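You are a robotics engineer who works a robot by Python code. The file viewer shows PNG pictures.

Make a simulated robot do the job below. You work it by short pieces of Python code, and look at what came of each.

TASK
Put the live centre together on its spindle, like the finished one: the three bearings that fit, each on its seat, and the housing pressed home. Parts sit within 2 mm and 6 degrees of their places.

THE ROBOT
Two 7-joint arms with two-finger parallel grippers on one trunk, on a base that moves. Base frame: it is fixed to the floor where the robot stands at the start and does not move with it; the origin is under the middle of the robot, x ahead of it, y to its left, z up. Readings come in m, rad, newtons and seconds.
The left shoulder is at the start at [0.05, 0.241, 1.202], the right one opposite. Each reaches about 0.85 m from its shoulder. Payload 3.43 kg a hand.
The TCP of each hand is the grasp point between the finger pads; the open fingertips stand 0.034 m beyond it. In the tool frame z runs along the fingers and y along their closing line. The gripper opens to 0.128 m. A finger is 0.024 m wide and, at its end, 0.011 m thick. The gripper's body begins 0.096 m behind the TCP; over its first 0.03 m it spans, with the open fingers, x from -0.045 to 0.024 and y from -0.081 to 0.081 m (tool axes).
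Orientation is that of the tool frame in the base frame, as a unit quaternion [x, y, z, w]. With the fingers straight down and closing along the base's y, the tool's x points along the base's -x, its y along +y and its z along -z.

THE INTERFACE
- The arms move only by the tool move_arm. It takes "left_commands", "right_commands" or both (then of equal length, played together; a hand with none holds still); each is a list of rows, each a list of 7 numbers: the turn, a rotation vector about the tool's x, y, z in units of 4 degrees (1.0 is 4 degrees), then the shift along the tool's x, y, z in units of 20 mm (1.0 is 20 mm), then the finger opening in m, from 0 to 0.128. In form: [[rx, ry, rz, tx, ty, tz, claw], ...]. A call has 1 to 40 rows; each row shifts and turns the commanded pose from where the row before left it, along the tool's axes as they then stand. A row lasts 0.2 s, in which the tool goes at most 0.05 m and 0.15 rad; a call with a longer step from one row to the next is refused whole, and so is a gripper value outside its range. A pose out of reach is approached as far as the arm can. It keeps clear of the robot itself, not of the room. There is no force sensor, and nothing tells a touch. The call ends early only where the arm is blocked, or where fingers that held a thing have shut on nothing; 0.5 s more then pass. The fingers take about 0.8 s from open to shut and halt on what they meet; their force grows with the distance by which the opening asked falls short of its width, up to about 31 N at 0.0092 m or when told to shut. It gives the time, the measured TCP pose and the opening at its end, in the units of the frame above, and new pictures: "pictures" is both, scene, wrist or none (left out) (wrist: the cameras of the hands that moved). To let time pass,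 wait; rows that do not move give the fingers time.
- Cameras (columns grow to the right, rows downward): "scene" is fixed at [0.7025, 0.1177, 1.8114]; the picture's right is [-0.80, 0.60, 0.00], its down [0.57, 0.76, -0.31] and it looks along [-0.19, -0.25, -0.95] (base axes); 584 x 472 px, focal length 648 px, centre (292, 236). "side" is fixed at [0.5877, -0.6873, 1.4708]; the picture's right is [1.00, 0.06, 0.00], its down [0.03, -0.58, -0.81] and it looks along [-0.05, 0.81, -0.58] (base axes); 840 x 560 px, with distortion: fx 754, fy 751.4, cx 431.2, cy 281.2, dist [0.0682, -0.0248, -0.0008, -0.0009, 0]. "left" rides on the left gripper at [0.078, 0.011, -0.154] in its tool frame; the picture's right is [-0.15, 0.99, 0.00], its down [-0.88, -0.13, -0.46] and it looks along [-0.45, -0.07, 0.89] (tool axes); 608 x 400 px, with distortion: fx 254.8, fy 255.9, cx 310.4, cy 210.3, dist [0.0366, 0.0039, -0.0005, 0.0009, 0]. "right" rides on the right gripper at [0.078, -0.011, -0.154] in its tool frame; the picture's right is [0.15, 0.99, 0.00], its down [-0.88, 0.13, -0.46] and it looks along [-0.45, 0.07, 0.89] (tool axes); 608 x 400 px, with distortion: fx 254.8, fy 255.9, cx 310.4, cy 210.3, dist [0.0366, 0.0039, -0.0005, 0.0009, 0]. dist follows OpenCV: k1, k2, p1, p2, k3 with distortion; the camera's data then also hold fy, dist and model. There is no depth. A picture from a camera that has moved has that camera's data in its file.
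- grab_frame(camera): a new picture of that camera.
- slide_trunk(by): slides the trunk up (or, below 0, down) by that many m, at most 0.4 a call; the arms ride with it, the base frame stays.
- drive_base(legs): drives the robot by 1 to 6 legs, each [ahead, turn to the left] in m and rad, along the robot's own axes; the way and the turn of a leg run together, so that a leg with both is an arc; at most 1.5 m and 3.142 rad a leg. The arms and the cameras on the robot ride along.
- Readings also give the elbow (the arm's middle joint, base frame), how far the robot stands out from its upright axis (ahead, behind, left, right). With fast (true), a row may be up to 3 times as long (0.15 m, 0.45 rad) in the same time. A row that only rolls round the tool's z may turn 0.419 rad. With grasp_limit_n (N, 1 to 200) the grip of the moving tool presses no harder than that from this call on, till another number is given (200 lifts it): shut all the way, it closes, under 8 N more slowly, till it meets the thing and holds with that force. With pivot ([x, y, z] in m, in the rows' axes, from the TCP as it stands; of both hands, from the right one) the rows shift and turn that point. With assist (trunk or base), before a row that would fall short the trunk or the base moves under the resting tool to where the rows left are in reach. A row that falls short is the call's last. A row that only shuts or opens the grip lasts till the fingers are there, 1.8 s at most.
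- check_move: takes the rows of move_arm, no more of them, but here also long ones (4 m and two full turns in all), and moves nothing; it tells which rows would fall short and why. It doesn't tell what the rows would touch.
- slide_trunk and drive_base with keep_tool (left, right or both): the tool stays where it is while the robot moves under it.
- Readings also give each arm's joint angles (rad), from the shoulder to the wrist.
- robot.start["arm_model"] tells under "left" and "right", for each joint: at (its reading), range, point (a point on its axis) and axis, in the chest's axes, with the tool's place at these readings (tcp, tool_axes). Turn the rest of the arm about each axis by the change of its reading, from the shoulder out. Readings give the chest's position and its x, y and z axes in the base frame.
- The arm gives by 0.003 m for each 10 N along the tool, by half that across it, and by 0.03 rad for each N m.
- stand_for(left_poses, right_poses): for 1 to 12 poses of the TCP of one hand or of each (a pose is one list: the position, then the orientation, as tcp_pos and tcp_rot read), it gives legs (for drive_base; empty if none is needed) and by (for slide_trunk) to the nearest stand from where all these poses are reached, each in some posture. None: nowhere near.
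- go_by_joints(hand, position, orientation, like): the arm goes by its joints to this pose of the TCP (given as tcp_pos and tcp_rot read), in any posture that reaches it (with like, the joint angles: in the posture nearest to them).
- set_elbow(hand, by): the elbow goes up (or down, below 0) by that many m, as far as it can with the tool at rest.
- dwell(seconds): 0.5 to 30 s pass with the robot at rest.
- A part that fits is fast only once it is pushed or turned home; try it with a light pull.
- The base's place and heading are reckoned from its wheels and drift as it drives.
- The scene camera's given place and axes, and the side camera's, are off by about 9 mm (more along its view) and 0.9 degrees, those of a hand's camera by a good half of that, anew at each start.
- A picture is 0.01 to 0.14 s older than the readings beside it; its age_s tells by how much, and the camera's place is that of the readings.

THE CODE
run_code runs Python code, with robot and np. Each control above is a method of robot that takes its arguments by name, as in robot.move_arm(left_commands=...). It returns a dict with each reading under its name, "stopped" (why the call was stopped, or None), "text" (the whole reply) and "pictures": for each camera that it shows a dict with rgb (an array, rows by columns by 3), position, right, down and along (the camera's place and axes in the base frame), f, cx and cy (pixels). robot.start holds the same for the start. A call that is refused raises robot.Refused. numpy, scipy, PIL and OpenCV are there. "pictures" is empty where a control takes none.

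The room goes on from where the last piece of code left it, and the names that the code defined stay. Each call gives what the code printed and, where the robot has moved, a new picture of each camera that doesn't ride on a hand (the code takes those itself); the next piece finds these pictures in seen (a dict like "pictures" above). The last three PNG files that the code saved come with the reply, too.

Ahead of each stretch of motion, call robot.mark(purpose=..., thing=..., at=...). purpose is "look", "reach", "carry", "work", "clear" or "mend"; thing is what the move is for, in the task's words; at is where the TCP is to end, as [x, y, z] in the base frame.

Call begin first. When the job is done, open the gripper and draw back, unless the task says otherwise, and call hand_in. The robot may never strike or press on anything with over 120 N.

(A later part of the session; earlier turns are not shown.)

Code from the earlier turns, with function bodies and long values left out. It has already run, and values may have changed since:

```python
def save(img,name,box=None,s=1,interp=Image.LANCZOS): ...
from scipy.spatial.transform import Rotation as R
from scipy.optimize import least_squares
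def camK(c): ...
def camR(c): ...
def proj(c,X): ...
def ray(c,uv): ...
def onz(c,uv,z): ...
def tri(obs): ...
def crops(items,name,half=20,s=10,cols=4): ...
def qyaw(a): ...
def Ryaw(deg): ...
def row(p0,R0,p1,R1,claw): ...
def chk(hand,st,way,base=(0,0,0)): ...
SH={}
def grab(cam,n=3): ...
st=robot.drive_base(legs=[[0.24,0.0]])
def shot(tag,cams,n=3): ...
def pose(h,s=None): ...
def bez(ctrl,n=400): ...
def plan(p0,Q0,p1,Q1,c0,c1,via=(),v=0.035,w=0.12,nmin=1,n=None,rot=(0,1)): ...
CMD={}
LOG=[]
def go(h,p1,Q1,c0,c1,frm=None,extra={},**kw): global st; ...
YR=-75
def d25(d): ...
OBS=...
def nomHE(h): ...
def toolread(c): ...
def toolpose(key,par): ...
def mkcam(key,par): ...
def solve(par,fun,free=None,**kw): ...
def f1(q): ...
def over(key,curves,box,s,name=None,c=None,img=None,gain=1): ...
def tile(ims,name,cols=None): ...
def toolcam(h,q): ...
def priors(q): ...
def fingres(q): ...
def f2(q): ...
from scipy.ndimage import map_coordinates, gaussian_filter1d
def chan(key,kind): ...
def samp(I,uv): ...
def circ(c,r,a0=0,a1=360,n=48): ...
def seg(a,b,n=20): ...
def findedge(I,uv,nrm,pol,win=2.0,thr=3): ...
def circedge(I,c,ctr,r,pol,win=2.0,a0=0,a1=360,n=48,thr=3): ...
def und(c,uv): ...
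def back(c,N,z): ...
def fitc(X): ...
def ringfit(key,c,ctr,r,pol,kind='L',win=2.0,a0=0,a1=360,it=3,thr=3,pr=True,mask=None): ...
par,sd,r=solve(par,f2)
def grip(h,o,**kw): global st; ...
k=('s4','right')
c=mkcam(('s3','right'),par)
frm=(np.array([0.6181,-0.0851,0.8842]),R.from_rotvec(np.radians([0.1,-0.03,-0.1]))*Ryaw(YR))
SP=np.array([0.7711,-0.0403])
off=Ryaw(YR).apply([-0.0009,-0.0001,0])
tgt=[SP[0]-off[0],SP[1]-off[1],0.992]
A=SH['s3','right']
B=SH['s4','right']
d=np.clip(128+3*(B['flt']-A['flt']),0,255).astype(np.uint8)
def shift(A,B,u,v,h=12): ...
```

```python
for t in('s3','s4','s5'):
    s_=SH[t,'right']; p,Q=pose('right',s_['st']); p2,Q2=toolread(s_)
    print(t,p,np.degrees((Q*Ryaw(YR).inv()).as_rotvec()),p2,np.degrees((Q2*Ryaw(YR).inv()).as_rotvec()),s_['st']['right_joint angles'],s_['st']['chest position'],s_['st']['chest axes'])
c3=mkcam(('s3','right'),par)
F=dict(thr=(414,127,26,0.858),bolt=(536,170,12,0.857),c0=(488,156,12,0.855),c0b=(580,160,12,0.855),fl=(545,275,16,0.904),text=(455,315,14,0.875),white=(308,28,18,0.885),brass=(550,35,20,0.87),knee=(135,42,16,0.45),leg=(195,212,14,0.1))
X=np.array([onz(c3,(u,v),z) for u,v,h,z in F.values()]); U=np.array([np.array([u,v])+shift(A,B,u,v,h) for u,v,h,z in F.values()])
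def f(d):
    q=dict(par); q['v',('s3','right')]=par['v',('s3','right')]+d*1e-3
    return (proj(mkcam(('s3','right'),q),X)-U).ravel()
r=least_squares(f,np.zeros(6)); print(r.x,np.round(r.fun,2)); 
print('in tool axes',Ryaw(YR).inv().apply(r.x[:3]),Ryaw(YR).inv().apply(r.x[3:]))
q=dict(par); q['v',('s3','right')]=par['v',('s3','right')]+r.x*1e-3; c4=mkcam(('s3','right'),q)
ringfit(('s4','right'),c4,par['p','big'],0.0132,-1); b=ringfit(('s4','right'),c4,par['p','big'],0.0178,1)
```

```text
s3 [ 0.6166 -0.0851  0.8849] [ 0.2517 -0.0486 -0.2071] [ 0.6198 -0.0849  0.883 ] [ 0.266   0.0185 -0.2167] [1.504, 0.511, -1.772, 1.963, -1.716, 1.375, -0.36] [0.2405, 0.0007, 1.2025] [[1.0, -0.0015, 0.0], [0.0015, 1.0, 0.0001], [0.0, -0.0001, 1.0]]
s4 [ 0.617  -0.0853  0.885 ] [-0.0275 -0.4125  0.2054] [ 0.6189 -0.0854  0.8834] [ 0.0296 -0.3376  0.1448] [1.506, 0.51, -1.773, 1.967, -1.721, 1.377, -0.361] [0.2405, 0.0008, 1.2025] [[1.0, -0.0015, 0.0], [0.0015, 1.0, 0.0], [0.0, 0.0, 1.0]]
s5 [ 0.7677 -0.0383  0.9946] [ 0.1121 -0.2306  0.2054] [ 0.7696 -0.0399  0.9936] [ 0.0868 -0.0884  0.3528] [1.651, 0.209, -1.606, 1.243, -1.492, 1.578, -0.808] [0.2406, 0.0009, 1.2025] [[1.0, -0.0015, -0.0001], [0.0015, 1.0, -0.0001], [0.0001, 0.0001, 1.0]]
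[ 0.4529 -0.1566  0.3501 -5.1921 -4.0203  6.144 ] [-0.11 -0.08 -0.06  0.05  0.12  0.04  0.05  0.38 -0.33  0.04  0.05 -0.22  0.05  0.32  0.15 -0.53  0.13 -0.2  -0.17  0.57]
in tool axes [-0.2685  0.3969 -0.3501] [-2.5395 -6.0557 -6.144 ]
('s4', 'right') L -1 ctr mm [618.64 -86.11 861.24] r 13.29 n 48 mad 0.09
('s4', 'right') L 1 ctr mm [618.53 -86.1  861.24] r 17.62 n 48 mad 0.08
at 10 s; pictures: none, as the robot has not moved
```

```python
k=('s5','right'); par['v',k]=np.zeros(6)
par.pop(('v',('s4','right')),None)
OBS[k]=d25(dict(big2=(628,384),thr=(548.5,222),fl=(765,432),bolt=(769,304),c1=(686.5,342),c2=(849,349),f1=(697,279),f2=(841,284)))
OBS['s2','right'].update(d25(dict(f1=(1098,297),f2=(1269,299))))
OBS['s3','right'].update(d25(dict(f1=(1221,385),f2=(1461,390))))
OBS['s5','side']=dict(big2=(575.5,405.3)); OBS['s5','scene']=dict(big2=(208,349.5))
par['p','big2']=onz(mkcam(k,par),OBS[k]['big2'],0.861)
for n in('f1','f2'): par['p',n]=onz(mkcam(k,par),OBS[k][n],0.854)
SIG={}
def refine_ring(k,n,q,pr=False,**kw):
    c=mkcam(k,q); X=q['p',n]
    if n.startswith('big'): cs=[ringfit(k,c,X,0.0132,-1,pr=pr,**kw),ringfit(k,c,X,0.0177,1,pr=pr,**kw)]
    elif n.startswith('thr'): cs=[ringfit(k,c,X,0.0095,-1,'B',win=1.5,pr=pr,**kw),ringfit(k,c,X,0.012,1,'B',win=1.5,pr=pr,**kw)]
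    elif n=='fl': cs=[ringfit(k,c,X,0.020,1,'blue',thr=8,pr=pr,**kw)]
    uv=proj(c,np.mean([a[0] for a in cs],0))[0]
    print(k,n,'moved px',np.round(uv-OBS[k].get(n,uv),2),'r',np.round(np.mean([a[1] for a in cs])*1e3,2))
    OBS[k][n]=tuple(uv); SIG[k,n]=0.12
def f1(q):
    r=priors(q)
    for k,o in OBS.items():
        c=mkcam(k,q); s=np.array([SIG.get((k,n),0.35) for n in o])[:,None]
        r.append(((proj(c,[q['p',n] for n in o])-np.array(list(o.values())))/s).ravel())
    z=lambda n:q['p',n][2]
    r.append([(z('c1')-z('c2'))/1e-4,(z('f1')-z('f2'))/1e-4,(z('big')-z('thr')-0.003)/3e-4,(z('j1')-z('j3'))/3e-4,(z('big')-z('big2'))/5e-5])
    r.append((q['p','stop'][:2]-q['p','fl'][:2])/1e-4)
    return np.concatenate(r)
par,sd,r=solve(par,f2)
for k in OBS:
    for n in list(OBS[k]):
        near=k[1]=='right' and k[0] in('s2','s3','s5')
        if n.startswith('big') or (n=='thr' and (near or k[1]=='side')): refine_ring(k,n,par)
        if n=='fl':
            if k==('s5','right'): refine_ring(k,n,par,a0=-15,a1=230)
            elif k[1]=='right' or k==('s0','left'): refine_ring(k,n,par,a0=45,a1=300)
            else: refine_ring(k,n,par)
par,sd,r=solve(par,f2,loss='soft_l1',f_scale=2); print(r.cost,len(r.fun))
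for k in par: print(k,par[k],np.round(sd[k],1))
for k,o in OBS.items(): print(k,{n:tuple(np.round(proj(mkcam(k,par),par['p',n])[0]-o[n],1).tolist()) for n in o})
u=par['p','c2']-par['p','c1']; u/=np.linalg.norm(u); print(np.degrees(np.arctan2(u[1],u[0])),(par['p','c1']-par['p','big2'])[:2]@u[:2])
```

```text
('s1', 'left') big moved px [0.03 0.62] r 15.49
('s1', 'left') fl moved px [-0.6  -0.02] r 20.7
('s1', 'right') big moved px [0.34 0.77] r 15.49
('s1', 'right') fl moved px [-0.06 -1.41] r 20.99
('s2', 'right') big moved px [0.07 1.12] r 15.53
('s2', 'right') thr moved px [-0.    0.69] r 10.8
('s2', 'right') fl moved px [-1.34  0.77] r 20.54
('s0', 'left') fl moved px [ 0.3  -1.43] r 20.36
('s0', 'right') big moved px [0.09 0.83] r 15.4
('s0', 'scene') big moved px [0.04 0.  ] r 15.44
('s0', 'scene') fl moved px [ 0.13 -0.01] r 20.41
('s0', 'side') big moved px [ 0.12 -0.12] r 15.51
('s0', 'side') thr moved px [ 0.02 -0.21] r 10.9
('s0', 'side') fl moved px [-0.18  0.32] r 20.47
('s3', 'right') big moved px [-0.15  0.44] r 15.45
('s3', 'right') thr moved px [-0.07  0.7 ] r 10.8
('s3', 'right') fl moved px [-0.57  0.95] r 20.28
('s5', 'right') big2 moved px [-0.36  0.91] r 15.54
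('s5', 'right') thr moved px [-0.52  0.3 ] r 10.81
('s5', 'right') fl moved px [0.09 0.87] r 20.55
('s5', 'side') big2 moved px [1.14 0.88] r 15.47
('s5', 'scene') big2 moved px [0.44 0.43] r 15.48
93.55683198126619 316
('he', 'left') [ 0.0084  0.0015 -0.0044  0.     -0.003  -0.0006] [0.5 0.4 0.6 1.7 1.9 1.6]
('he', 'right') [ 0.002   0.0056  0.0079 -0.0101  0.0035  0.0034] [0.5 0.3 0.6 1.5 1.9 1.4]
('he', 'scene') [-0.0106  0.0002  0.0007  0.0078 -0.0055  0.0067] [3.1 2.8 1.5 3.  3.3 1.7]
('he', 'side') [-0.0043  0.0009  0.009   0.0012  0.0008  0.0028] [1.6 1.5 1.8 1.9 1.9 1.6]
('v', ('s1', 'left')) [ 0.0002 -0.0001  0.0006  0.0001 -0.0009  0.0003] [0.4 0.4 0.5 1.2 1.3 1.1]
('v', ('s1', 'right')) [ 0.0007  0.0005  0.0005  0.0015 -0.0011  0.0002] [0.5 0.4 0.4 1.2 1.3 1.1]
('v', ('s2', 'right')) [-0.0003  0.0002  0.0001  0.0004  0.0004  0.0008] [0.3 0.3 0.4 1.3 1.3 1. ]
('v', ('s0', 'left')) [-0.0016  0.      0.0001 -0.0005  0.0009 -0.0023] [0.8 0.8 0.5 1.3 1.3 1.2]
('v', ('s0', 'right')) [-0.0034  0.0004 -0.0004  0.0002  0.0011 -0.0015] [1.  0.7 0.5 1.3 1.4 1.3]
('p', 'stop') [ 0.7711 -0.0401  0.9373] [0.5 0.4 0.8]
('p', 'htop') [ 0.6932 -0.2488  0.9789] [0.5 0.5 0.8]
('p', 'j1') [ 0.7425 -0.3664  0.8796] [0.8 1.3 1.3]
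('p', 'j3') [0.4444 0.3168 0.8796] [0.8 0.8 1.2]
('p', 'p1') [0.6266 0.2754 0.8588] [0.7 0.8 1.3]
('p', 'fl') [ 0.7711 -0.0402  0.9035] [0.5 0.4 0.8]
('p', 'c1') [ 0.7314 -0.0204  0.8983] [0.5 0.4 0.8]
('p', 'bolt') [ 0.7565 -0.0012  0.8586] [0.6 0.4 1. ]
('p', 'p2') [0.652  0.271  0.8583] [0.7 0.8 1.3]
('p', 'red') [0.5034 0.1925 0.8614] [0.6 0.7 1.1]
('p', 'white') [0.5774 0.0221 0.8917] [0.4 0.4 0.9]
('p', 'big') [ 0.6197 -0.0856  0.8615] [0.4 0.4 0.8]
('p', 'satop') [ 0.8008 -0.119   1.0292] [0.6 0.6 0.8]
('p', 'c2') [0.7875 0.001  0.8983] [0.6 0.4 0.9]
('p', 'p3') [0.6773 0.2661 0.8586] [0.7 0.8 1.3]
('p', 'thr') [ 0.6644 -0.009   0.8586] [0.4 0.3 0.8]
('fg', 0) [0.0119 0.0006] [0.1 0.2]
('v', ('s3', 'right')) [-0.0014  0.0002  0.0005 -0.0007  0.0007  0.0009] [0.4 0.3 0.4 1.3 1.4 1. ]
('v', ('s5', 'right')) [-0.0013  0.0002  0.0007 -0.0001 -0.0014 -0.0006] [0.4 0.4 0.4 1.3 1.4 1.2]
('p', 'big2') [ 0.7124 -0.0573  0.8615] [0.4 0.4 0.8]
('p', 'f1') [ 0.7244 -0.0047  0.8537] [0.6 0.4 1.1]
('p', 'f2') [0.7826 0.0179 0.8537] [0.8 0.5 1.1]
('s1', 'left') {'big': (0.1, -0.0), 'thr': (0.5, 0.5), 'white': (-0.0, -0.4), 'stop': (0.2, -0.4), 'fl': (-0.1, 0.0), 'htop': (0.1, 0.3), 'satop': (-0.2, -0.1), 'j1': (0.1, 0.3), 'bolt': (-1.2, 0.0), 'p1': (-0.1, -0.1), 'p2': (-0.1, 0.1), 'p3': (-0.0, 0.1)}
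('s1', 'right') {'big': (0.0, -0.0), 'thr': (0.1, 0.2), 'white': (-0.3, 0.4), 'red': (0.1, -0.0), 'stop': (0.1, 0.3), 'fl': (0.0, -0.1), 'htop': (-0.1, 0.3), 'p1': (-0.1, 0.0), 'p2': (0.0, 0.0), 'p3': (0.1, 0.3)}
('s2', 'right') {'big': (0.1, -0.0), 'thr': (-0.2, -0.0), 'stop': (-0.3, 0.4), 'fl': (0.2, -0.1), 'bolt': (-0.3, 0.3), 'c1': (0.5, 1.6), 'c2': (0.1, 0.1), 'f1': (-0.3, -0.1), 'f2': (-0.2, -0.0)}
('s0', 'left') {'thr': (0.5, 0.3), 'white': (0.1, 0.0), 'red': (0.2, 0.2), 'stop': (-0.1, 1.4), 'fl': (-0.1, -0.0), 'p1': (0.0, -0.5), 'p2': (0.0, -0.1), 'p3': (0.0, -0.1), 'bolt': (0.0, -0.3), 'j1': (-0.2, -0.4), 'j3': (-0.1, 0.1)}
('s0', 'right') {'big': (-0.1, -0.2), 'thr': (0.4, 0.5), 'white': (0.4, 0.3), 'red': (-0.1, -0.1), 'j3': (0.0, 0.3)}
('s0', 'scene') {'big': (-0.1, 0.0), 'thr': (0.1, 0.1), 'red': (-0.2, 0.1), 'fl': (-0.1, -0.1), 'stop': (0.1, 0.4), 'bolt': (0.1, 0.2), 'j1': (0.1, -0.0), 'white': (0.1, -0.0), 'htop': (0.3, -0.1), 'satop': (0.2, 0.2), 'j3': (0.4, -0.2)}
('s0', 'side') {'big': (0.0, -0.1), 'thr': (-0.0, 0.0), 'red': (-0.2, -0.0), 'fl': (0.0, 0.0), 'stop': (0.3, 0.3), 'p1': (0.3, -0.2), 'p2': (-0.0, -0.0), 'p3': (-0.2, 0.2), 'white': (-0.1, 0.2), 'htop': (-0.2, 0.1), 'satop': (0.1, 0.0), 'j3': (0.1, 0.2), 'c1': (-0.4, -0.4)}
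('s3', 'right') {'big': (-0.1, 0.1), 'thr': (0.1, -0.0), 'fl': (-0.0, -0.1), 'bolt': (0.2, -0.1), 'c1': (-0.4, -0.2), 'f1': (0.7, 0.8), 'f2': (-0.3, -0.1)}
('s5', 'right') {'big2': (-0.0, -0.0), 'thr': (0.0, 0.1), 'fl': (-0.1, 0.0), 'bolt': (0.3, -0.2), 'c1': (0.3, -0.3), 'c2': (-0.1, -0.1), 'f1': (-0.5, -0.6), 'f2': (1.4, -0.1)}
('s5', 'side') {'big2': (0.0, -0.0)}
('s5', 'scene') {'big2': (-0.0, -0.0)}
20.805737571705176 0.03080168318386155
at 10 s; pictures: none, as the robot has not moved
```

```python
from scipy.interpolate import PchipInterpolator
def flowrows(frm,c0,way):
    # way: [(row index, pos, Rotation, claw)], smooth through all
    p0,Q0=frm; T=[0]+[w[0] for w in way]
    Y=np.array([np.r_[p0,0,0,0,c0]]+[np.r_[w[1],(w[2]*Q0.inv()).as_rotvec(),w[3]] for w in way])
    f=PchipInterpolator([-1]+T+[T[-1]+1],np.vstack([Y[:1],Y,Y[-1:]])); rows=[]; p,Q=np.array(p0),Q0; path=[]
    for i in range(1,T[-1]+1):
        y=f(i); Qn=R.from_rotvec(y[3:6])*Q0
        rows.append([float(a) for a in row(p,Q,y[:3],Qn,float(np.clip(y[6],0,0.128)))]); p,Q=y[:3],Qn
        path.append(np.r_[y[:3],np.degrees((Qn*Ryaw(0).inv()).as_rotvec()[2]),y[6],np.linalg.norm(rows[-1][3:6])*0.02,np.radians(np.linalg.norm(rows[-1][:3])*4)])
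    return rows,np.array(path)
def rep(h,p1,Q1):
    CMD[h]=(np.array(p1,float),Q1); p,Q=pose(h); LOG.append((h,CMD[h],st))
    print(h,'stopped:',st['stopped'],'| t',st['t'],'pos',p,'err mm',np.round((p-p1)*1e3,1),'rot err deg',np.round(np.degrees((Q*Q1.inv()).as_rotvec()),2),'open',st[h+'_opening'],'chest',st['chest position'],'joints',st[h+'_joint angles'])
def flow(h,frm,c0,way,**extra):
    global st
    rows,path=flowrows(frm,c0,way)
    ck=robot.check_move(**{h+'_commands':rows})['text']
    assert ck.startswith('every row'),ck
    st=robot.move_arm(**{h+'_commands':rows},**extra); rep(h,way[-1][1],way[-1][2])
frm=toolpose(('s5','right'),par); print(frm[0])
B2=[0.7124,-0.0573]
way=[(6,[0.728,-0.0525,0.988],Ryaw(-31),0.05),(12,B2+[0.955],Ryaw(8),0.056),(14,B2+[0.915],Ryaw(10),0.056),(17,B2+[0.8852],Ryaw(10),0.056)]
way=[(2,[0.760,-0.042,0.994],Ryaw(-63.5),0.024)]+way
rows,path=flowrows(frm,0.013,way); print(path)
robot.mark(purpose='mend',thing='large bearing',at=B2+[0.8852])
flow('right',frm,0.013,way)
shot('s6',['right','side'])
save(SH['s6','right']['rgb'],'a.png',None,2.5)
```

```text
[ 0.7684 -0.0398  0.9943]
[[  0.7655  -0.0405   0.9942 -70.714    0.017    0.003    0.0693]
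 [  0.76    -0.042    0.994  -63.5      0.024    0.0057   0.1259]
 [  0.7528  -0.0442   0.9934 -56.135    0.031    0.0076   0.1285]
 [  0.7434  -0.0474   0.992  -47.6426   0.039    0.01     0.1482]
 [  0.7343  -0.0504   0.9902 -38.9539   0.046    0.0098   0.1516]
 [  0.728   -0.0525   0.988  -31.       0.05     0.007    0.1388]
 [  0.724   -0.0537   0.9853 -23.2728   0.0517   0.005    0.1349]
 [  0.7203  -0.0549   0.9817 -15.1077   0.0532   0.0053   0.1425]
 [  0.7172  -0.0559   0.9769  -7.2013   0.0544   0.0058   0.138 ]
 [  0.7146  -0.0566   0.971   -0.2502   0.0553   0.0065   0.1213]
 [  0.713   -0.0571   0.9637   5.0491   0.0558   0.0075   0.0925]
 [  0.7124  -0.0573   0.955    8.       0.056    0.0088   0.0515]
 [  0.7124  -0.0573   0.936    9.3861   0.056    0.019    0.0242]
 [  0.7124  -0.0573   0.915   10.       0.056    0.021    0.0107]
 [  0.7124  -0.0573   0.9012  10.       0.056    0.0138   0.    ]
 [  0.7124  -0.0573   0.8899  10.       0.056    0.0113   0.    ]
 [  0.7124  -0.0573   0.8852  10.       0.056    0.0047   0.    ]]
Traceback (most recent call last):
  File "code19", line 28, in <module>
    flow('right',frm,0.013,way)
    ~~~~^^^^^^^^^^^^^^^^^^^^^^^
  File "code19", line 21, in flow
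    st=robot.move_arm(**{h+'_commands':rows},**extra); rep(h,way[-1][1],way[-1][2])
Refused: row 5 steps farther than a row can; nothing moved
at 10 s; pictures: scene, side
```

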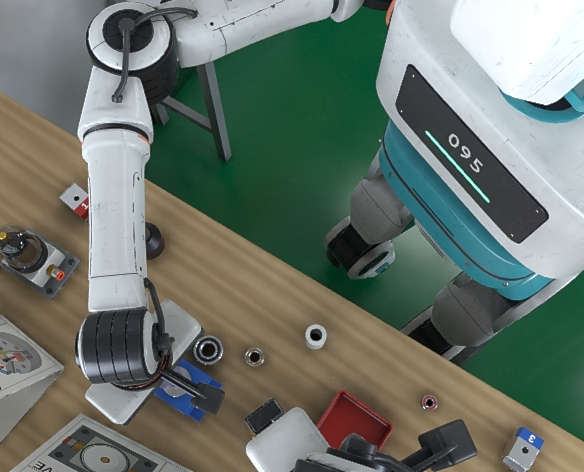

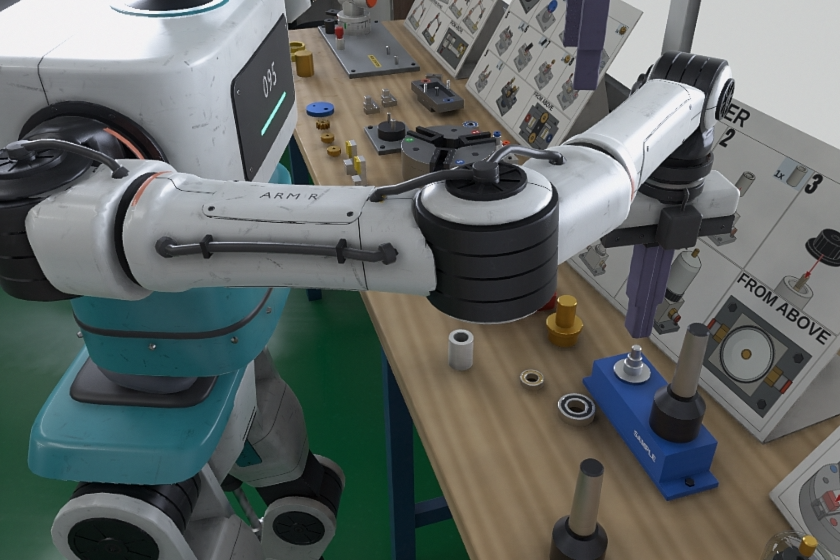

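```python
way=[(2,[0.760,-0.042,0.994],Ryaw(-63),0.024),(6,[0.728,-0.0525,0.988],Ryaw(-32),0.05),(12,B2+[0.955],Ryaw(8),0.056),(14,B2+[0.915],Ryaw(10),0.056),(17,B2+[0.8852],Ryaw(10),0.056)]
rows,path=flowrows(frm,0.013,way); print(path[:,-1].max())
robot.mark(purpose='mend',thing='large bearing',at=B2+[0.8852])
flow('right',frm,0.013,way)
shot('s6',['right','side'])
save(SH['s6','right']['rgb'],'a.png',None,2.5)
```

```text
0.14547340246272078
right stopped: None | t 13.4 pos [ 0.711  -0.0568  0.8866] err mm [-1.4  0.5  1.4] rot err deg [0.  0.  0.1] open 0.0561 chest [0.2405, 0.0009, 1.2025] joints [1.463, 0.342, -1.677, 1.532, -1.667, 1.422, -2.119]
at 13 s; pictures: scene, side, a.png
```

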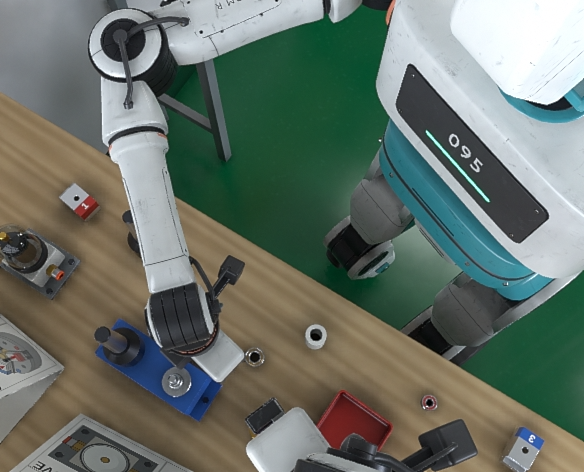

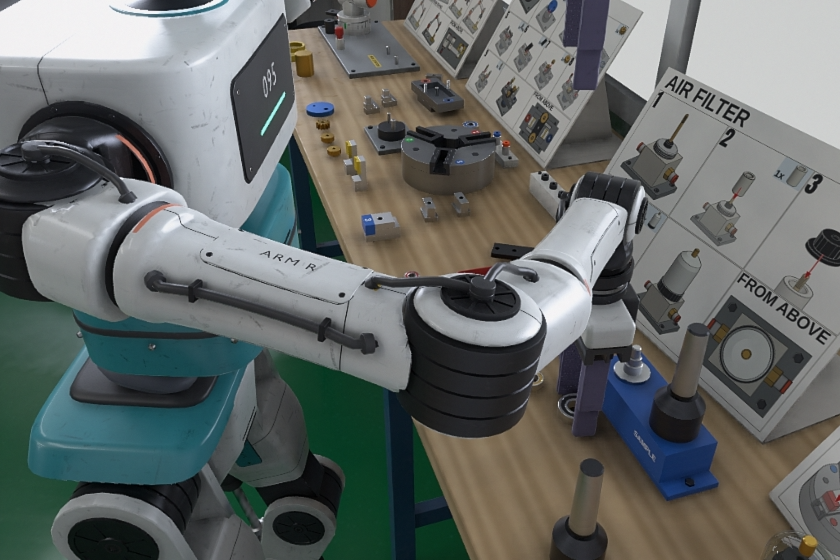

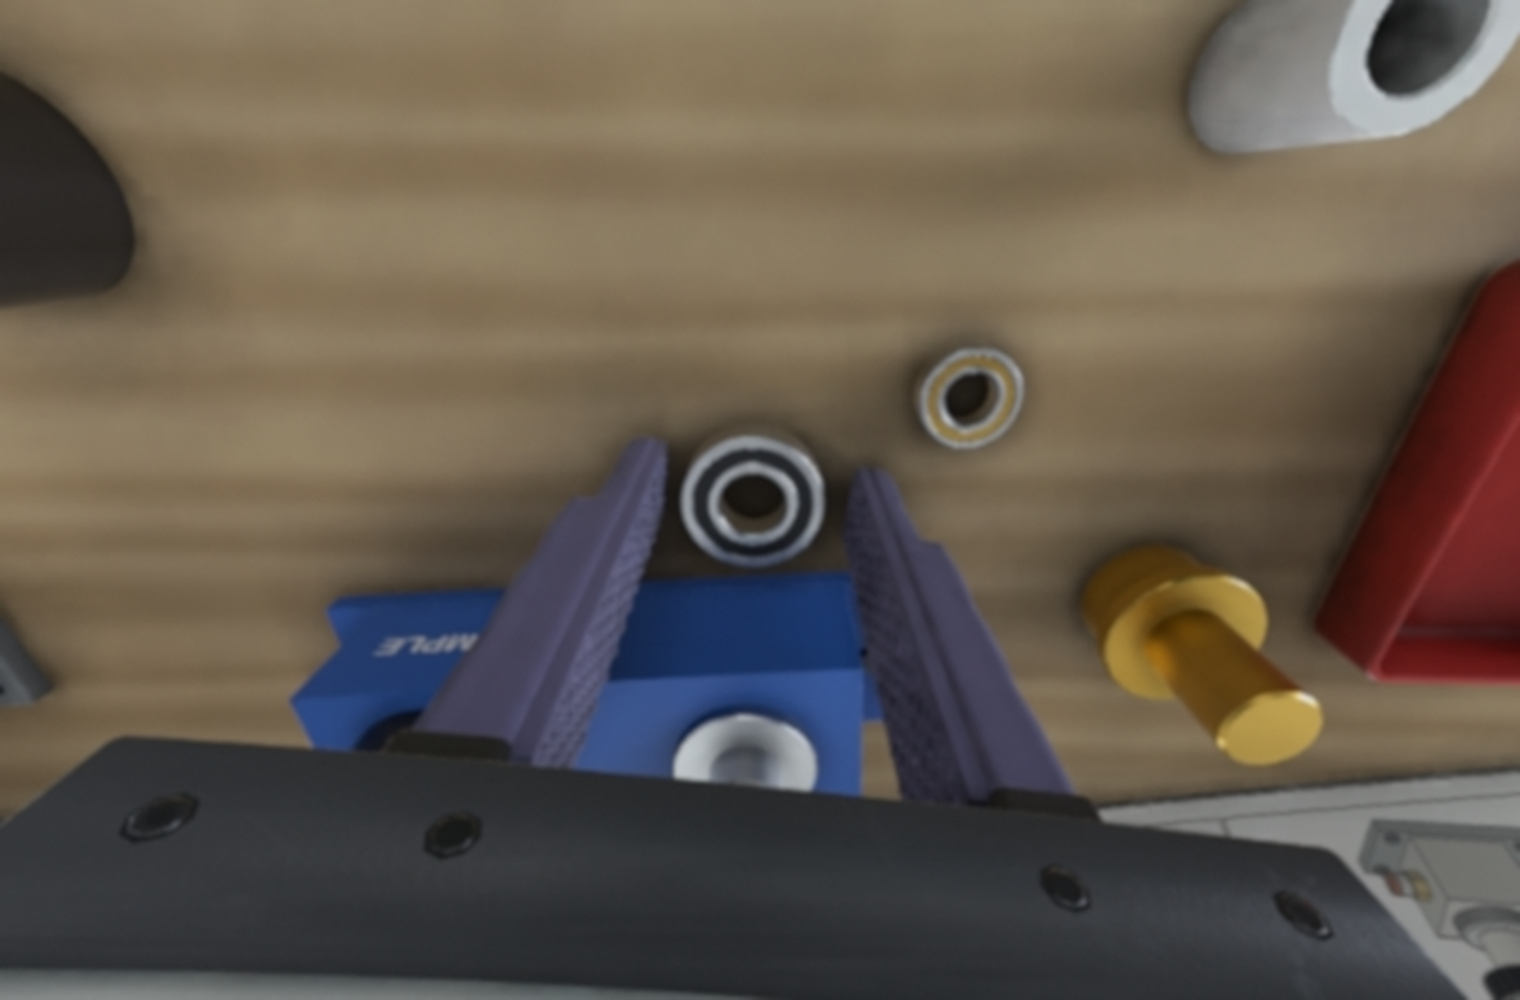

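```python
k=('s6','right'); par['v',k]=np.zeros(6)
OBS[k]=d25(dict(big2=(752,501),thr=(970,399),c1=(863,667),white=(1428,28),fl=(745,769)))
SIG[k,'white']=1.5
par,sd,r=solve(par,f2,loss='soft_l1',f_scale=2)
refine_ring(k,'big2',par); refine_ring(k,'thr',par); refine_ring(k,'fl',par,a0=90,a1=285); SIG[k,'fl']=0.3
par,sd,r=solve(par,f2,loss='soft_l1',f_scale=2); print(r.cost)
def intool(k,X,yaw):
    p,Q=toolpose(k,par); print(k,'tcp',p,'rot',np.round(np.degrees((Q*Ryaw(yaw).inv()).as_rotvec()),2),'thing in tool mm',np.round(Q.inv().apply(X-p)*1e3,2))
intool(k,par['p','big2'],10); intool(('s3','right'),par['p','big'],YR); print(toolread(SH[k])[0])
for n in('big2','thr','fl','stop','c1'): print(n,par['p',n],sd['p',n])
print(par['he','right'],sd['he','right'])
```

```text
('s6', 'right') big2 moved px [0.53 1.65] r 15.45
('s6', 'right') thr moved px [0.71 0.32] r 10.78
('s6', 'right') fl moved px [ 0.29 -0.22] r 20.23
97.29987709755127
('s6', 'right') tcp [ 0.7113 -0.0564  0.8862] rot [0.04 0.04 0.14] thing in tool mm [-0.74 -1.04 24.6 ]
('s3', 'right') tcp [ 0.6181 -0.0847  0.8836] rot [ 0.23  0.06 -0.16] thing in tool mm [-1.37  1.04 22.01]
[ 0.7106 -0.0558  0.8861]
big2 [ 0.7122 -0.0573  0.8616] [0.3627 0.299  0.719 ]
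thr [ 0.6642 -0.009   0.8587] [0.3467 0.2852 0.7331]
fl [ 0.7708 -0.0401  0.9036] [0.3964 0.3134 0.6961]
stop [ 0.7708 -0.0401  0.9373] [0.4058 0.3244 0.7219]
c1 [ 0.7311 -0.0203  0.8985] [0.4296 0.3188 0.7372]
[ 0.0019  0.0056  0.008  -0.0102  0.0039  0.0032] [0.4266 0.3163 0.564  1.3963 1.7796 1.3877]
at 13 s; pictures: none, as the robot has not moved
```

```python
robot.mark(purpose='mend',thing='large bearing',at=[0.7122,-0.0573,0.885])
st=robot.move_arm(right_commands=[[0,0,0,-0.7/20,-1.0/20,1.2/20,0.048],[0,0,0,0,0,0,0.0]],grasp_limit_n=18); rep('right',[0.7122,-0.0573,0.885],Ryaw(10))
shot('s7',['right'])
def held(k,z=0.0234,x=(0,0),pr=True):
    c=toolcam(k[1],par); a=ringfit(k,c,[x[0],x[1],z],0.0132,-1,pr=False); b=ringfit(k,c,a[0],0.0177,1,pr=False)
    m=(a[0]+b[0])/2
    if pr: print(k,'in tool',np.round(m*1e3,2),'r',round((a[1]+b[1])*500,3))
    return m
held(('s6','right'),0.0246); held(('s7','right'))
robot.mark(purpose='carry',thing='large bearing',at=[0.771,-0.04,0.939])
st=robot.move_arm(right_commands=[[0,0,0,0,0,-0.25,0.0],[0,0,0,0,0,-0.5,0.0],[0,0,0,0,0,-0.25,0.0]]); rep('right',[0.7122,-0.0573,0.905],Ryaw(10))
shot('s8',['right','side']); held(('s8','right'))
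shot('s8b',['right']); held(('s8b','right'))
tile([over((t,'right'),[],(240,150,370,250),5.5,c=c) for t in('s6','s7','s8')]+[over(('s8','side'),[],(530,350,660,450),5.5,c=c)],'a.png',2)
```

```text
right stopped: None | t 14.5 pos [ 0.7128 -0.0578  0.8849] err mm [ 0.6 -0.5 -0.1] rot err deg [0.  0.  0.1] open 0.0409 chest [0.2405, 0.0008, 1.2025] joints [1.459, 0.344, -1.679, 1.527, -1.669, 1.419, -2.124]
('s6', 'right') in tool [-0.73 -1.05 24.6 ] r 15.444
('s7', 'right') in tool [ 0.43  0.1  23.4 ] r 15.502
right stopped: None | t 15.4 pos [ 0.7107 -0.0578  0.9057] err mm [-1.5 -0.5  0.7] rot err deg [0.  0.  0.1] open 0.0409 chest [0.2405, 0.0008, 1.2025] joints [1.492, 0.349, -1.658, 1.546, -1.642, 1.454, -2.117]
('s8', 'right') in tool [ 0.36  0.09 23.4 ] r 15.522
('s8b', 'right') in tool [ 0.36  0.08 23.4 ] r 15.521
at 15 s; pictures: scene, side, a.png
```

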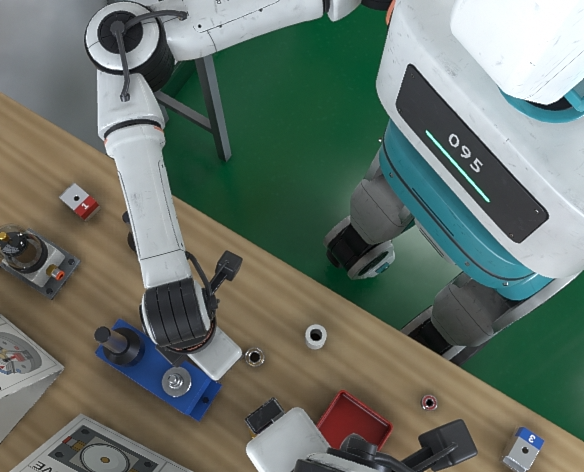

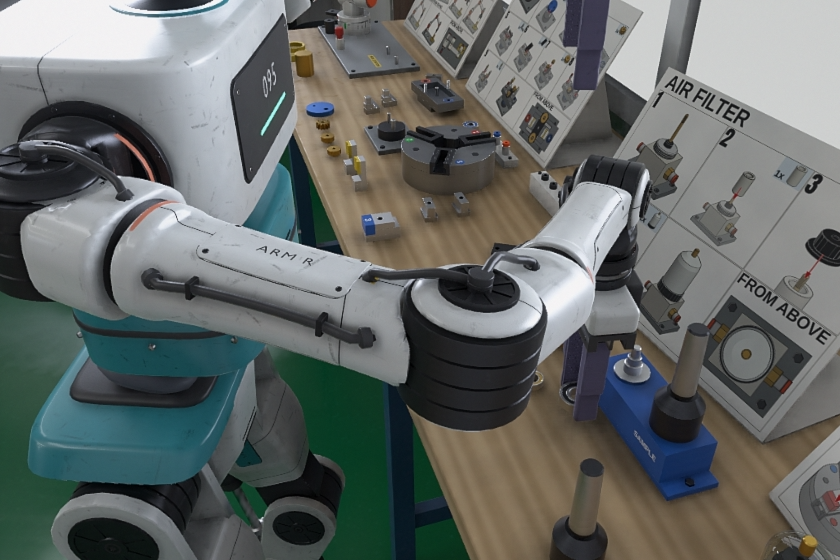

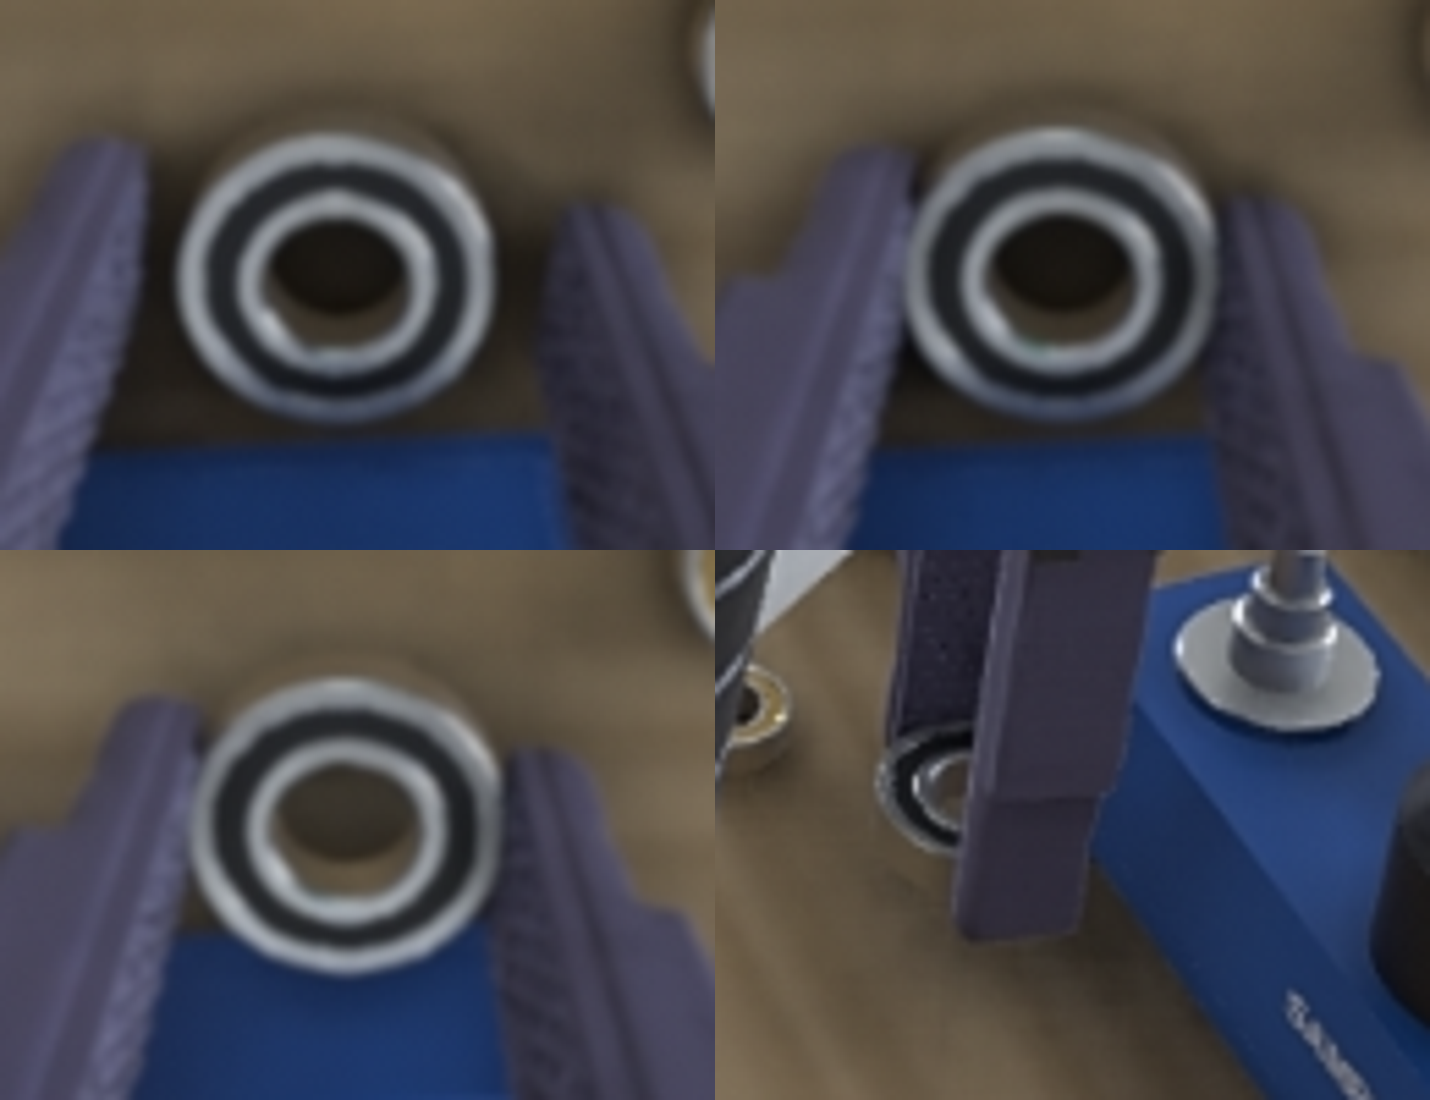

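```python
def est(k):
    p,Q=pose(k[1],SH[k]['st']); p2,Q2=toolread(SH[k]); return (p+p2)/2,R.concatenate([Q,Q2]).mean()
frm=est(('s8','right')); print(frm[0],np.degrees((frm[1]*Ryaw(10).inv()).as_rotvec()))
YR=-60; SP=np.array([0.7708,-0.0401]); off=Ryaw(YR).apply([0.0005,0.0001,0]); T=list(SP-off[:2])
way=[(3,[0.712,-0.0573,0.95],Ryaw(-6),0),(6,[0.728,-0.053,0.988],Ryaw(-29),0),(10,[0.768,-0.0405,0.988],Ryaw(-57),0),(12,T+[0.977],Ryaw(YR),0),(15,T+[0.9615],Ryaw(YR),0)]
frm=(np.array([0.7116,-0.0574,0.9052]),Ryaw(10.1))
rows,path=flowrows(frm,0,way); print(path)
flow('right',frm,0,way)
shot('s9',['right','side','left']); held(('s9','right'),0.023)
save(SH['s9','right']['rgb'],'a.png',None,2.5)
tile([over(('s9','right'),[],(255,140,355,250),7.5,c=c),over(('s9','side'),[],(585,300,685,410),7.5,c=c)],'b.png',2)
```

```text
[ 0.7114 -0.0575  0.9051] [0.0113 0.0081 0.1188]
[[  0.7116  -0.0574   0.9138   7.329    0.       0.0086   0.0484]
 [  0.7118  -0.0574   0.9323   0.9802   0.       0.0185   0.1108]
 [  0.712   -0.0573   0.95    -6.       0.       0.0177   0.1218]
 [  0.7147  -0.0566   0.9659 -13.1393   0.       0.0162   0.1246]
 [  0.7209  -0.055    0.9812 -21.1805   0.       0.0165   0.1403]
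 [  0.728   -0.053    0.988  -29.       0.       0.0101   0.1365]
 [  0.7377  -0.05     0.988  -37.0682   0.       0.0101   0.1408]
 [  0.7502  -0.0458   0.988  -45.5146   0.       0.0133   0.1474]
 [  0.7617  -0.0421   0.988  -52.7036   0.       0.012    0.1255]
 [  0.768   -0.0405   0.988  -57.       0.       0.0065   0.075 ]
 [  0.7701  -0.0405   0.9838 -59.0762   0.       0.0047   0.0362]
 [  0.771   -0.0406   0.977  -60.       0.       0.0069   0.0161]
 [  0.771   -0.0406   0.9706 -60.       0.       0.0064   0.    ]
 [  0.771   -0.0406   0.9643 -60.       0.       0.0063   0.    ]
 [  0.771   -0.0406   0.9615 -60.       0.       0.0028   0.    ]]
right stopped: None | t 18.9 pos [ 0.7721 -0.041   0.9614] err mm [ 1.1 -0.4 -0.1] rot err deg [-0.11 -0.2  -0.26] open 0.0409 chest [0.2392, 0.0009, 1.1997] joints [1.599, 0.208, -1.627, 1.23, -1.532, 1.532, -1.072]
('s9', 'right') in tool [ 0.58 -0.03 23.  ] r 15.407
at 19 s; pictures: scene, side, a.png, b.png
```

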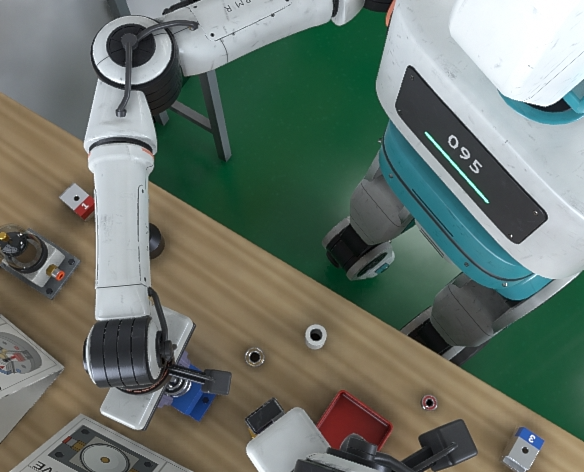

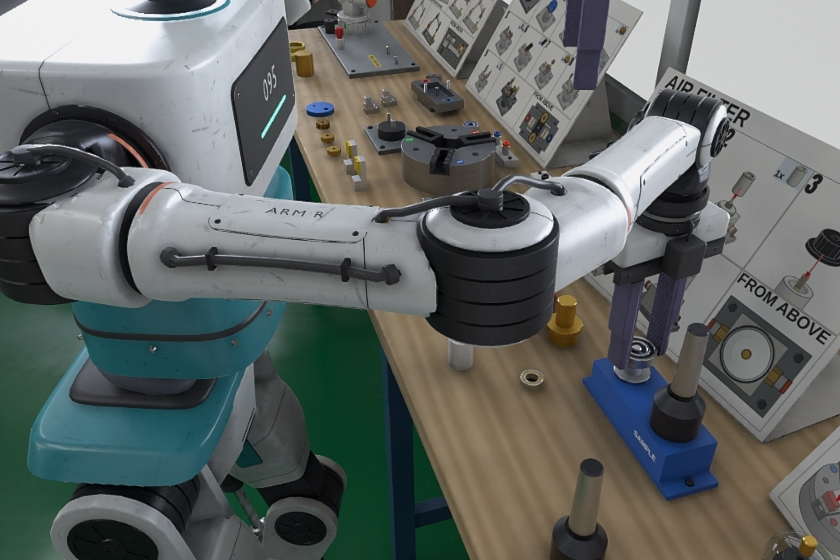

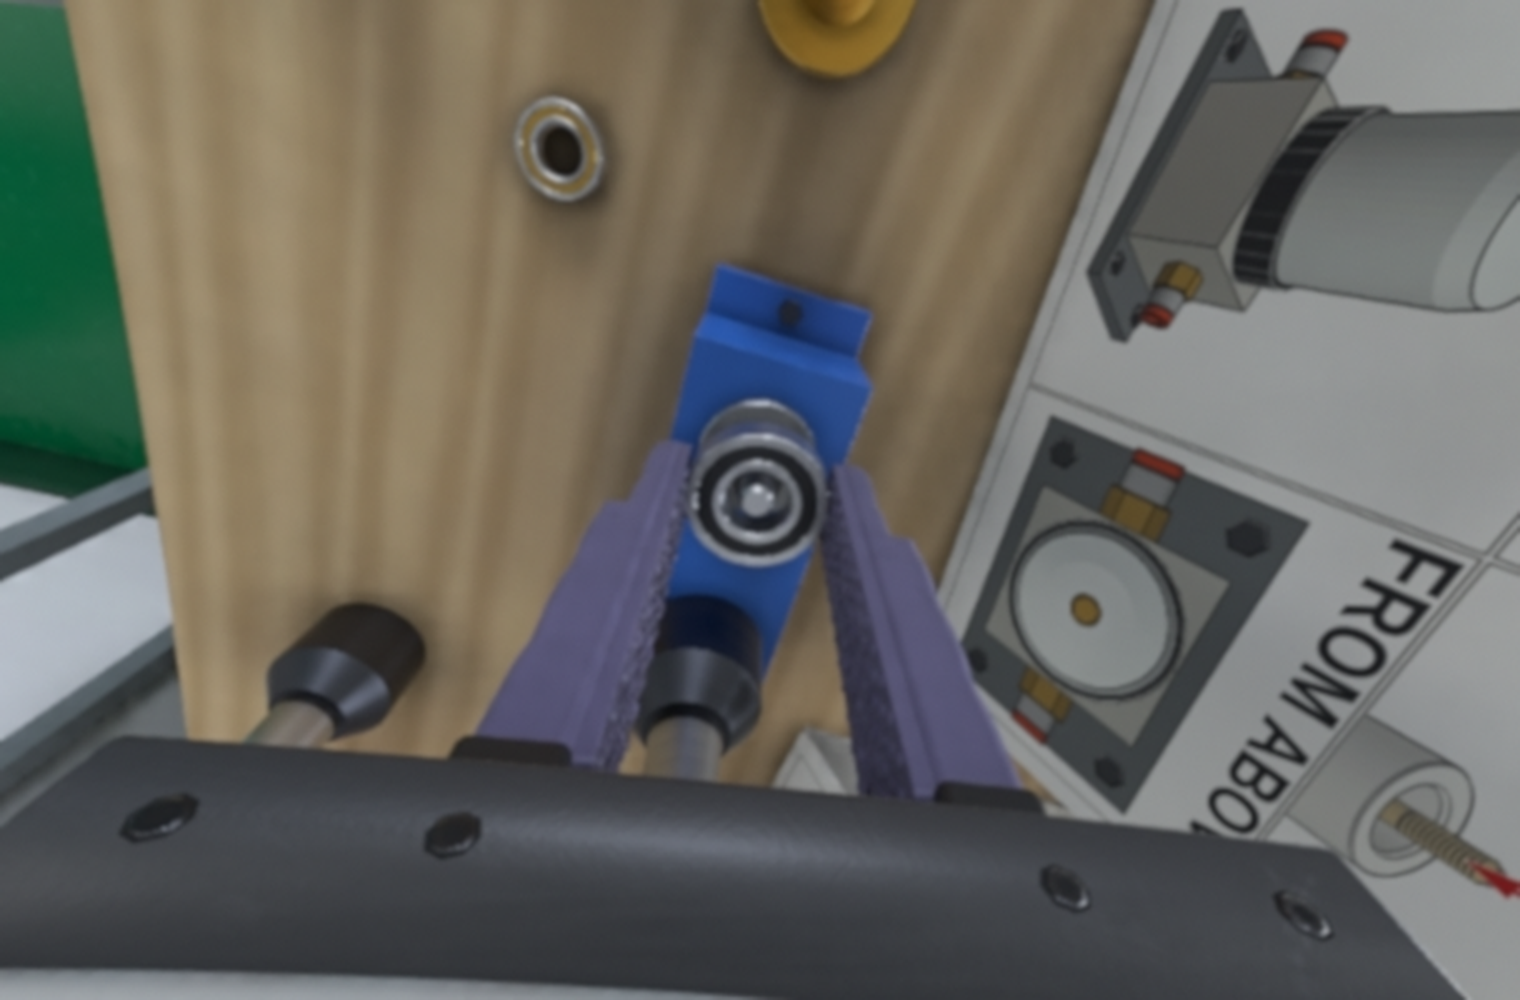

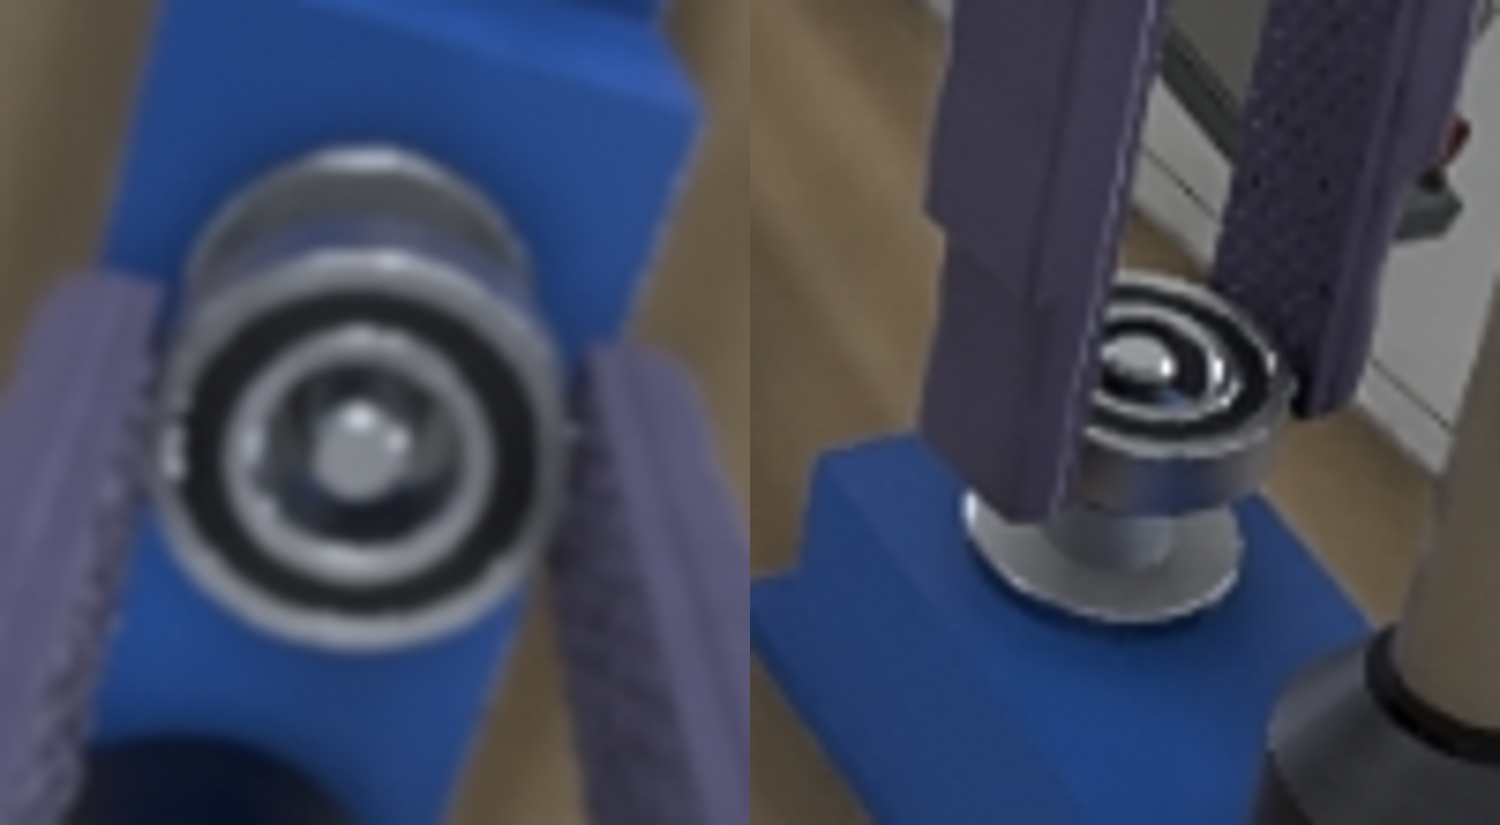

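```python
k=('s9','right'); par['v',k]=np.zeros(6)
OBS[k]=d25(dict(thr=(559,149),c1=(697,331),c2=(873,385),f1=(718,263),f2=(872,309),bolt=(790,313),stop=(757,501)))
par,sd,r=solve(par,f2,loss='soft_l1',f_scale=2)
refine_ring(k,'thr',par)
c=mkcam(k,par); cs=mkcam(('s9','side'),par)
t1=ringfit(k,c,par['p','stop'],0.0045,-1); t2=ringfit(('s9','side'),cs,par['p','stop'],0.0045,-1,a0=-150,a1=130)
intool(k,par['p','stop'],YR)
p,Q=toolpose(k,par); Xb=p+Q.apply(held(k,0.023))
a=ringfit(('s9','side'),cs,Xb,0.0132,-1,a0=-125,a1=95); b=ringfit(('s9','side'),cs,Xb,0.0177,1,a0=-120,a1=85)
Xb2=tri([(c,proj(c,Xb)[0]),(cs,proj(cs,(a[0]+b[0])/2)[0])]); Xt=tri([(c,proj(c,t1[0])[0]),(cs,proj(cs,t2[0])[0])])
print(Xb*1e3,Xb2[0]*1e3,Xb2[1],Xt[0]*1e3,Xt[1],par['p','stop']*1e3)
tile([over(k,[circ(Xb,.0132),circ(Xb,.0177),circ(t1[0],t1[1],n=24),circ(par['p','fl'],.02)],(270,150,340,235),10.5),over(('s9','side'),[circ(Xb2[0],.0132),circ(Xb2[0],.0177),circ(Xt[0],.0045,n=24),circ(par['p','fl'],.02)],(600,315,670,400),10.5)],'b.png',2)
```

```text
('s9', 'right') thr moved px [0.   0.56] r 10.72
('s9', 'right') L -1 ctr mm [771.5  -40.36 937.4 ] r 4.85 n 48 mad 0.15
('s9', 'side') L -1 ctr mm [771.07 -39.87 937.4 ] r 5.06 n 48 mad 0.17
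('s9', 'right') tcp [ 0.7722 -0.0415  0.9607] rot [-0.07 -0.2  -0.24] thing in tool mm [ 1.84 -0.45 23.34]
('s9', 'right') in tool [ 0.59 -0.03 23.  ] r 15.413
('s9', 'side') L -1 ctr mm [772.1  -41.14 937.74] r 13.22 n 42 mad 0.14
('s9', 'side') L 1 ctr mm [771.51 -41.26 937.74] r 17.48 n 48 mad 0.13
[771.9569 -40.9909 937.7412] [771.9216 -41.0292 937.615 ] [array([-0.1, -0.1]), array([ 0.1, -0. ])] [771.1887 -40.2055 937.7287] [array([-0.2, -0.2]), array([ 0.2, -0. ])] [770.9655 -40.1146 937.3961]
at 19 s; pictures: b.png
```

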